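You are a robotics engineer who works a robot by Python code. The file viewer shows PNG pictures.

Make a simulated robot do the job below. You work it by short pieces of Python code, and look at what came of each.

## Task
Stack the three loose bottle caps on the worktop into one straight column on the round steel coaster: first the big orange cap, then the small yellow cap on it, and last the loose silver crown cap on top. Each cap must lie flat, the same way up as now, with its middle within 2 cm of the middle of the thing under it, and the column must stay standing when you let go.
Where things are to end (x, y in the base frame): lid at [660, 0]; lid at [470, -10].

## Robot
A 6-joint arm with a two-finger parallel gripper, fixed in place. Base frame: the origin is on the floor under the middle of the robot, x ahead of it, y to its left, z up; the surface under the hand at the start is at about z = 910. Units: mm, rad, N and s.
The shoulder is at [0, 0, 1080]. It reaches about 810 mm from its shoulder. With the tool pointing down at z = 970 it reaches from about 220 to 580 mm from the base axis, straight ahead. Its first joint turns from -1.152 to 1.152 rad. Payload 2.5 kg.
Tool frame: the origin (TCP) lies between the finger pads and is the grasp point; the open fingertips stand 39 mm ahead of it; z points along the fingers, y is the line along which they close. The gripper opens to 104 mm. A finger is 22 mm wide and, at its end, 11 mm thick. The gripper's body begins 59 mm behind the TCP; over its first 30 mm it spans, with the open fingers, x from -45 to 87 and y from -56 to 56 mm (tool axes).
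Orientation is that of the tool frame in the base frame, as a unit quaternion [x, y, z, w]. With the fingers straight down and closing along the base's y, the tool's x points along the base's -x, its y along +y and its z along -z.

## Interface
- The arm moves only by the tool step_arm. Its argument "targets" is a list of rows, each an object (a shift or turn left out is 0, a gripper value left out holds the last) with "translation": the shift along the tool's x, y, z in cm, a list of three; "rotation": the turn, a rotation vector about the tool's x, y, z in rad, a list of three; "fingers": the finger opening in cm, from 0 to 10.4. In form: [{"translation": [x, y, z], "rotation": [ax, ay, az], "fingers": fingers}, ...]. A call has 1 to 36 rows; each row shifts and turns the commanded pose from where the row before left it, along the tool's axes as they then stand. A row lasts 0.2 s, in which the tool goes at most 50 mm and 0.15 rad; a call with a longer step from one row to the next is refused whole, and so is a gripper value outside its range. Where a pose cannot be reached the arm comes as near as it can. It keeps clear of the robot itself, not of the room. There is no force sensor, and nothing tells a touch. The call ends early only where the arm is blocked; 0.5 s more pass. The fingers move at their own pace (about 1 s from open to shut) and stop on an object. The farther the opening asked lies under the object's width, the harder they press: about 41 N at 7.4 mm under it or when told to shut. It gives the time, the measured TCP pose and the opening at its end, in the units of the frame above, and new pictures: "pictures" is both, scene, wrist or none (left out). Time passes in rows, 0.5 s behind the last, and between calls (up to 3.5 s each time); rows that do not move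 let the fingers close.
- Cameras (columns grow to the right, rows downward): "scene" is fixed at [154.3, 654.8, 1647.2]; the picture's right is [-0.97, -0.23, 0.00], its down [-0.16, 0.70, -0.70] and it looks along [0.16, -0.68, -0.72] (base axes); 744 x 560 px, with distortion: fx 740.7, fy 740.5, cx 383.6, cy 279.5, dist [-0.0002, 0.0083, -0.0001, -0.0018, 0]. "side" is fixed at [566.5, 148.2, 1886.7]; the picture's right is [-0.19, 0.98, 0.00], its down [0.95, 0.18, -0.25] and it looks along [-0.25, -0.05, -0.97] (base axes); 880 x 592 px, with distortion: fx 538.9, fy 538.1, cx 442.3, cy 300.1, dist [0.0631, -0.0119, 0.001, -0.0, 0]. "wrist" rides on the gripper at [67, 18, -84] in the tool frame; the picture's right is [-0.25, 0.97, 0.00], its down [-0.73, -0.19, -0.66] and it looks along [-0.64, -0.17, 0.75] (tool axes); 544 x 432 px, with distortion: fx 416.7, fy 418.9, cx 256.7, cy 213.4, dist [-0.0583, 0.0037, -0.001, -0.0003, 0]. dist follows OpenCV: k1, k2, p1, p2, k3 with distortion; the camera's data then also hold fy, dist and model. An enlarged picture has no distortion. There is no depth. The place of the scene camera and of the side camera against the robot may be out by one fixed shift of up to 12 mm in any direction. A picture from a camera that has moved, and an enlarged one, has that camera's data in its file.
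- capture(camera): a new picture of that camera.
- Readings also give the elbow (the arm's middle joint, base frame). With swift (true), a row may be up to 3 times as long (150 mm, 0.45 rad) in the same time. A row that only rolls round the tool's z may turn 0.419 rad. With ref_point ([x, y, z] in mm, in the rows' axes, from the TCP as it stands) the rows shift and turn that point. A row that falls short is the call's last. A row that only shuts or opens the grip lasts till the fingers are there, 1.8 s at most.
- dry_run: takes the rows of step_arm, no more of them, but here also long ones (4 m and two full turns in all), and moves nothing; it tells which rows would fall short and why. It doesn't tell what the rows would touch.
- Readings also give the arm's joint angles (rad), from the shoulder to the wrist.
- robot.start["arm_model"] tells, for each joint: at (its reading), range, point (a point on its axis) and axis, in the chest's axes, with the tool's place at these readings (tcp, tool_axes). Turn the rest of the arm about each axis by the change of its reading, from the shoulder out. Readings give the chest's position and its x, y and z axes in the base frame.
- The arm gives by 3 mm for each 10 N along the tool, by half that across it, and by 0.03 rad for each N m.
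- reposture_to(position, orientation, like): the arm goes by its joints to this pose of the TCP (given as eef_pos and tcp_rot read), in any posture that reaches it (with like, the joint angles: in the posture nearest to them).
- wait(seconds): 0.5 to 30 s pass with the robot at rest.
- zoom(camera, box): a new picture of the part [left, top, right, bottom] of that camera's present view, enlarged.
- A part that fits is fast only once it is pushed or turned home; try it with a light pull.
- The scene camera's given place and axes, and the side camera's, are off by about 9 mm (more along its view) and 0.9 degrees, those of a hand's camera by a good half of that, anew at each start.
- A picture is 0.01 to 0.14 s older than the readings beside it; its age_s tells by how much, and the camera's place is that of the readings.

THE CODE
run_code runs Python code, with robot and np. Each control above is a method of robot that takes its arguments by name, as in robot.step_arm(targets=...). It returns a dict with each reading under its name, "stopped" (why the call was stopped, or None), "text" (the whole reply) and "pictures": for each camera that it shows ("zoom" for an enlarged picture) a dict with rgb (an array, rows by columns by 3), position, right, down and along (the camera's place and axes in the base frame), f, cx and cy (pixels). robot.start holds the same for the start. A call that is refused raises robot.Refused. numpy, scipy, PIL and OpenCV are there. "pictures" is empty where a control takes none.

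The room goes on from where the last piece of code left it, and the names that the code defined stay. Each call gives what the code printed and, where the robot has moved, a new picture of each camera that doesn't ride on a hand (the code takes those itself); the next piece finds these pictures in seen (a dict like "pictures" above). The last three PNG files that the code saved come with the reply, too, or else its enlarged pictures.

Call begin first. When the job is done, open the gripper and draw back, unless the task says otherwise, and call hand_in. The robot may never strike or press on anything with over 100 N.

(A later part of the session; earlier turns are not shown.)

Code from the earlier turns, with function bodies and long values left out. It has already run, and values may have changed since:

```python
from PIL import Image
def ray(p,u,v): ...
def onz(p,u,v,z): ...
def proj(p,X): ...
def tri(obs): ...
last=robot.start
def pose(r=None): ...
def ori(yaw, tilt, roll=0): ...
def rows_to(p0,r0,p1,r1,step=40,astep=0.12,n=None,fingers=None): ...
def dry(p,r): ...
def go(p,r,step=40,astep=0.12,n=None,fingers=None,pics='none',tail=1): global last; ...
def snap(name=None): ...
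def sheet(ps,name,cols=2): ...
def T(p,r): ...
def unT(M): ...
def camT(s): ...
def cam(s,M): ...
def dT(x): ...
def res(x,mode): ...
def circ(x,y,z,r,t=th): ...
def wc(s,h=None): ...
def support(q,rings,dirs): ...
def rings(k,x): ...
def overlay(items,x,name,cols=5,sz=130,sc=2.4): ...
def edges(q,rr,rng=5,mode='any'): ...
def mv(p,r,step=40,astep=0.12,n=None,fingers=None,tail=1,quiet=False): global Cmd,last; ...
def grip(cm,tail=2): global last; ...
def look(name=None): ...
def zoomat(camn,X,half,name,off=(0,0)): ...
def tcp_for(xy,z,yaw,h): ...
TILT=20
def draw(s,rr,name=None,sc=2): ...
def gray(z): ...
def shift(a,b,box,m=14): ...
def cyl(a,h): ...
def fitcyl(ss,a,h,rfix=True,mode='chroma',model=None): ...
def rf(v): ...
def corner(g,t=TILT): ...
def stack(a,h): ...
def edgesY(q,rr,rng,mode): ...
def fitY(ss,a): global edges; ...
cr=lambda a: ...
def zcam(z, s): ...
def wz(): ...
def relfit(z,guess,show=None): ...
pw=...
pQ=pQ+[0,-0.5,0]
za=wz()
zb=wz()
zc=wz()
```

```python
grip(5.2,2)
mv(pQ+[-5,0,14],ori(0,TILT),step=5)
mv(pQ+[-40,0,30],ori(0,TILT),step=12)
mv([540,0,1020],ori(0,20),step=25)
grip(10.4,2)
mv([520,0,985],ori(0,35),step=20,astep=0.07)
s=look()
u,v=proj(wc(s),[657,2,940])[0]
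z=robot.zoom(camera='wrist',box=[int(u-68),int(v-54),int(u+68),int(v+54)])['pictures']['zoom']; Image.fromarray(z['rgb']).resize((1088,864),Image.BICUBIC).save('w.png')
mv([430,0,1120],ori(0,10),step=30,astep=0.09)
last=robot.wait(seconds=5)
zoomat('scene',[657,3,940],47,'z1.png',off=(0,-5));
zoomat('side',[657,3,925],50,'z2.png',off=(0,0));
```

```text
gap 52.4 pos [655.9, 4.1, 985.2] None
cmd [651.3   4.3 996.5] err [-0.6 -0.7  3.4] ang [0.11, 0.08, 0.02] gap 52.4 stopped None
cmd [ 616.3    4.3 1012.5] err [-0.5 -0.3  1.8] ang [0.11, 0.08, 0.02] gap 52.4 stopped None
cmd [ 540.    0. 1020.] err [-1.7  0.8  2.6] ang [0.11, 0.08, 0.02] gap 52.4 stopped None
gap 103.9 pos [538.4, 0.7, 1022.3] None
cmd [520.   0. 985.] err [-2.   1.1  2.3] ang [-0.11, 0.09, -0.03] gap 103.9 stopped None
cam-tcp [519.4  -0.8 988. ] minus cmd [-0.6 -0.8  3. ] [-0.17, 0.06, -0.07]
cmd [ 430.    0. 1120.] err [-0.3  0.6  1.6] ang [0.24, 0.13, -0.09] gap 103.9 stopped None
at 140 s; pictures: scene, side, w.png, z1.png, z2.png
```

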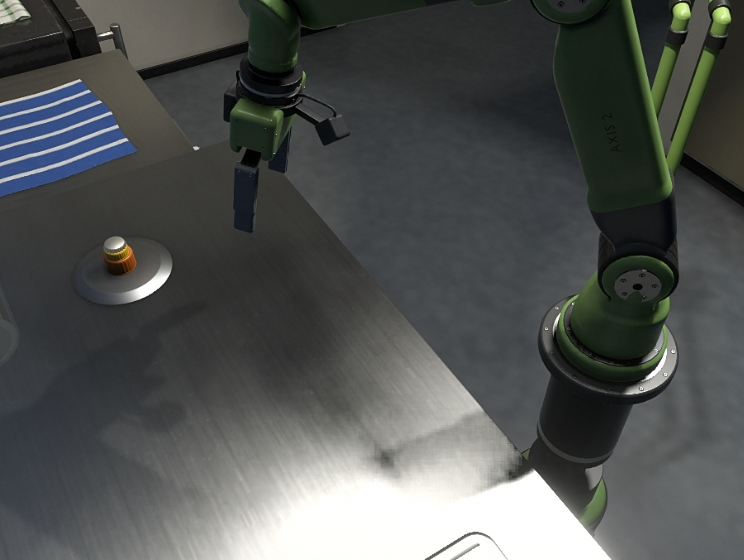

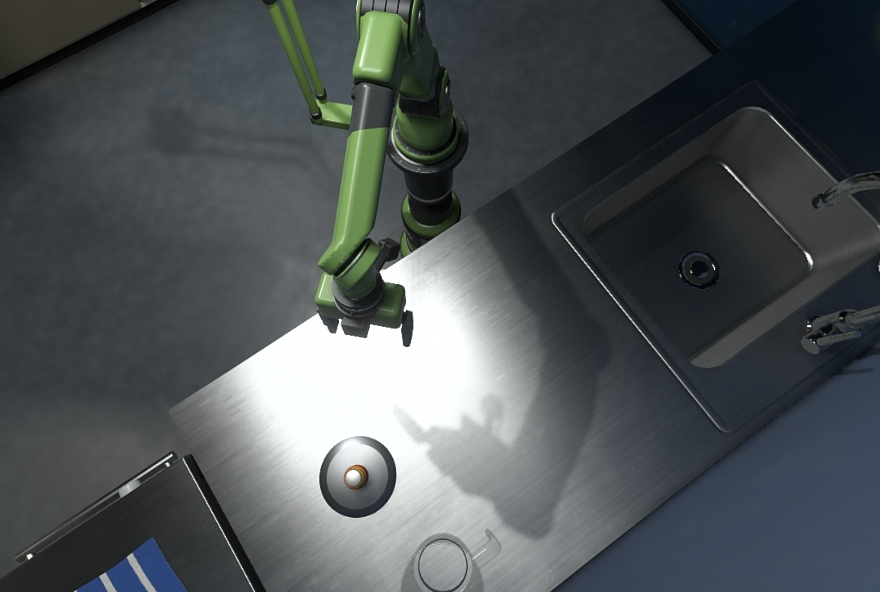

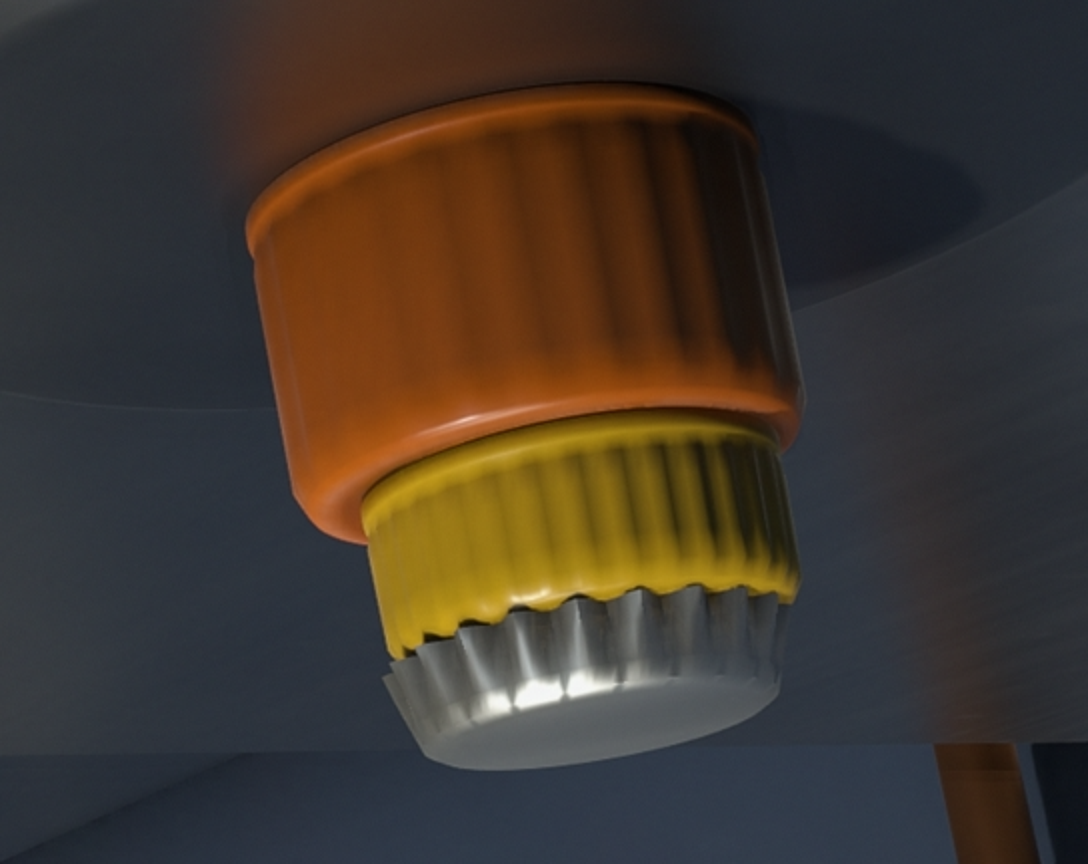

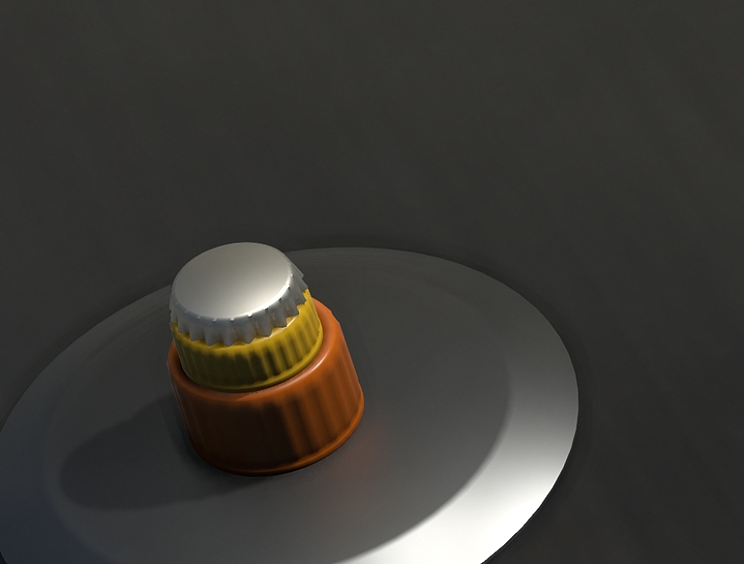

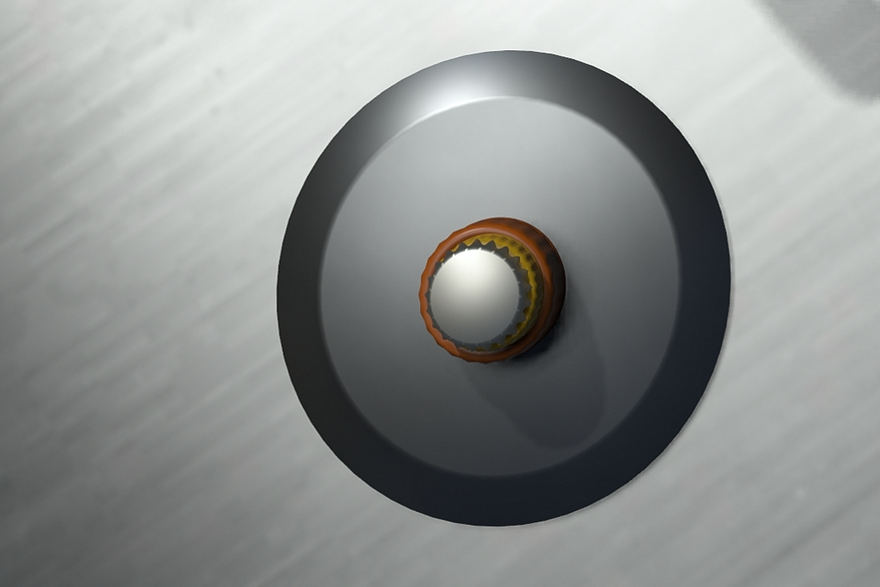

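Request:
hand_in()

```text
Handed in.
```

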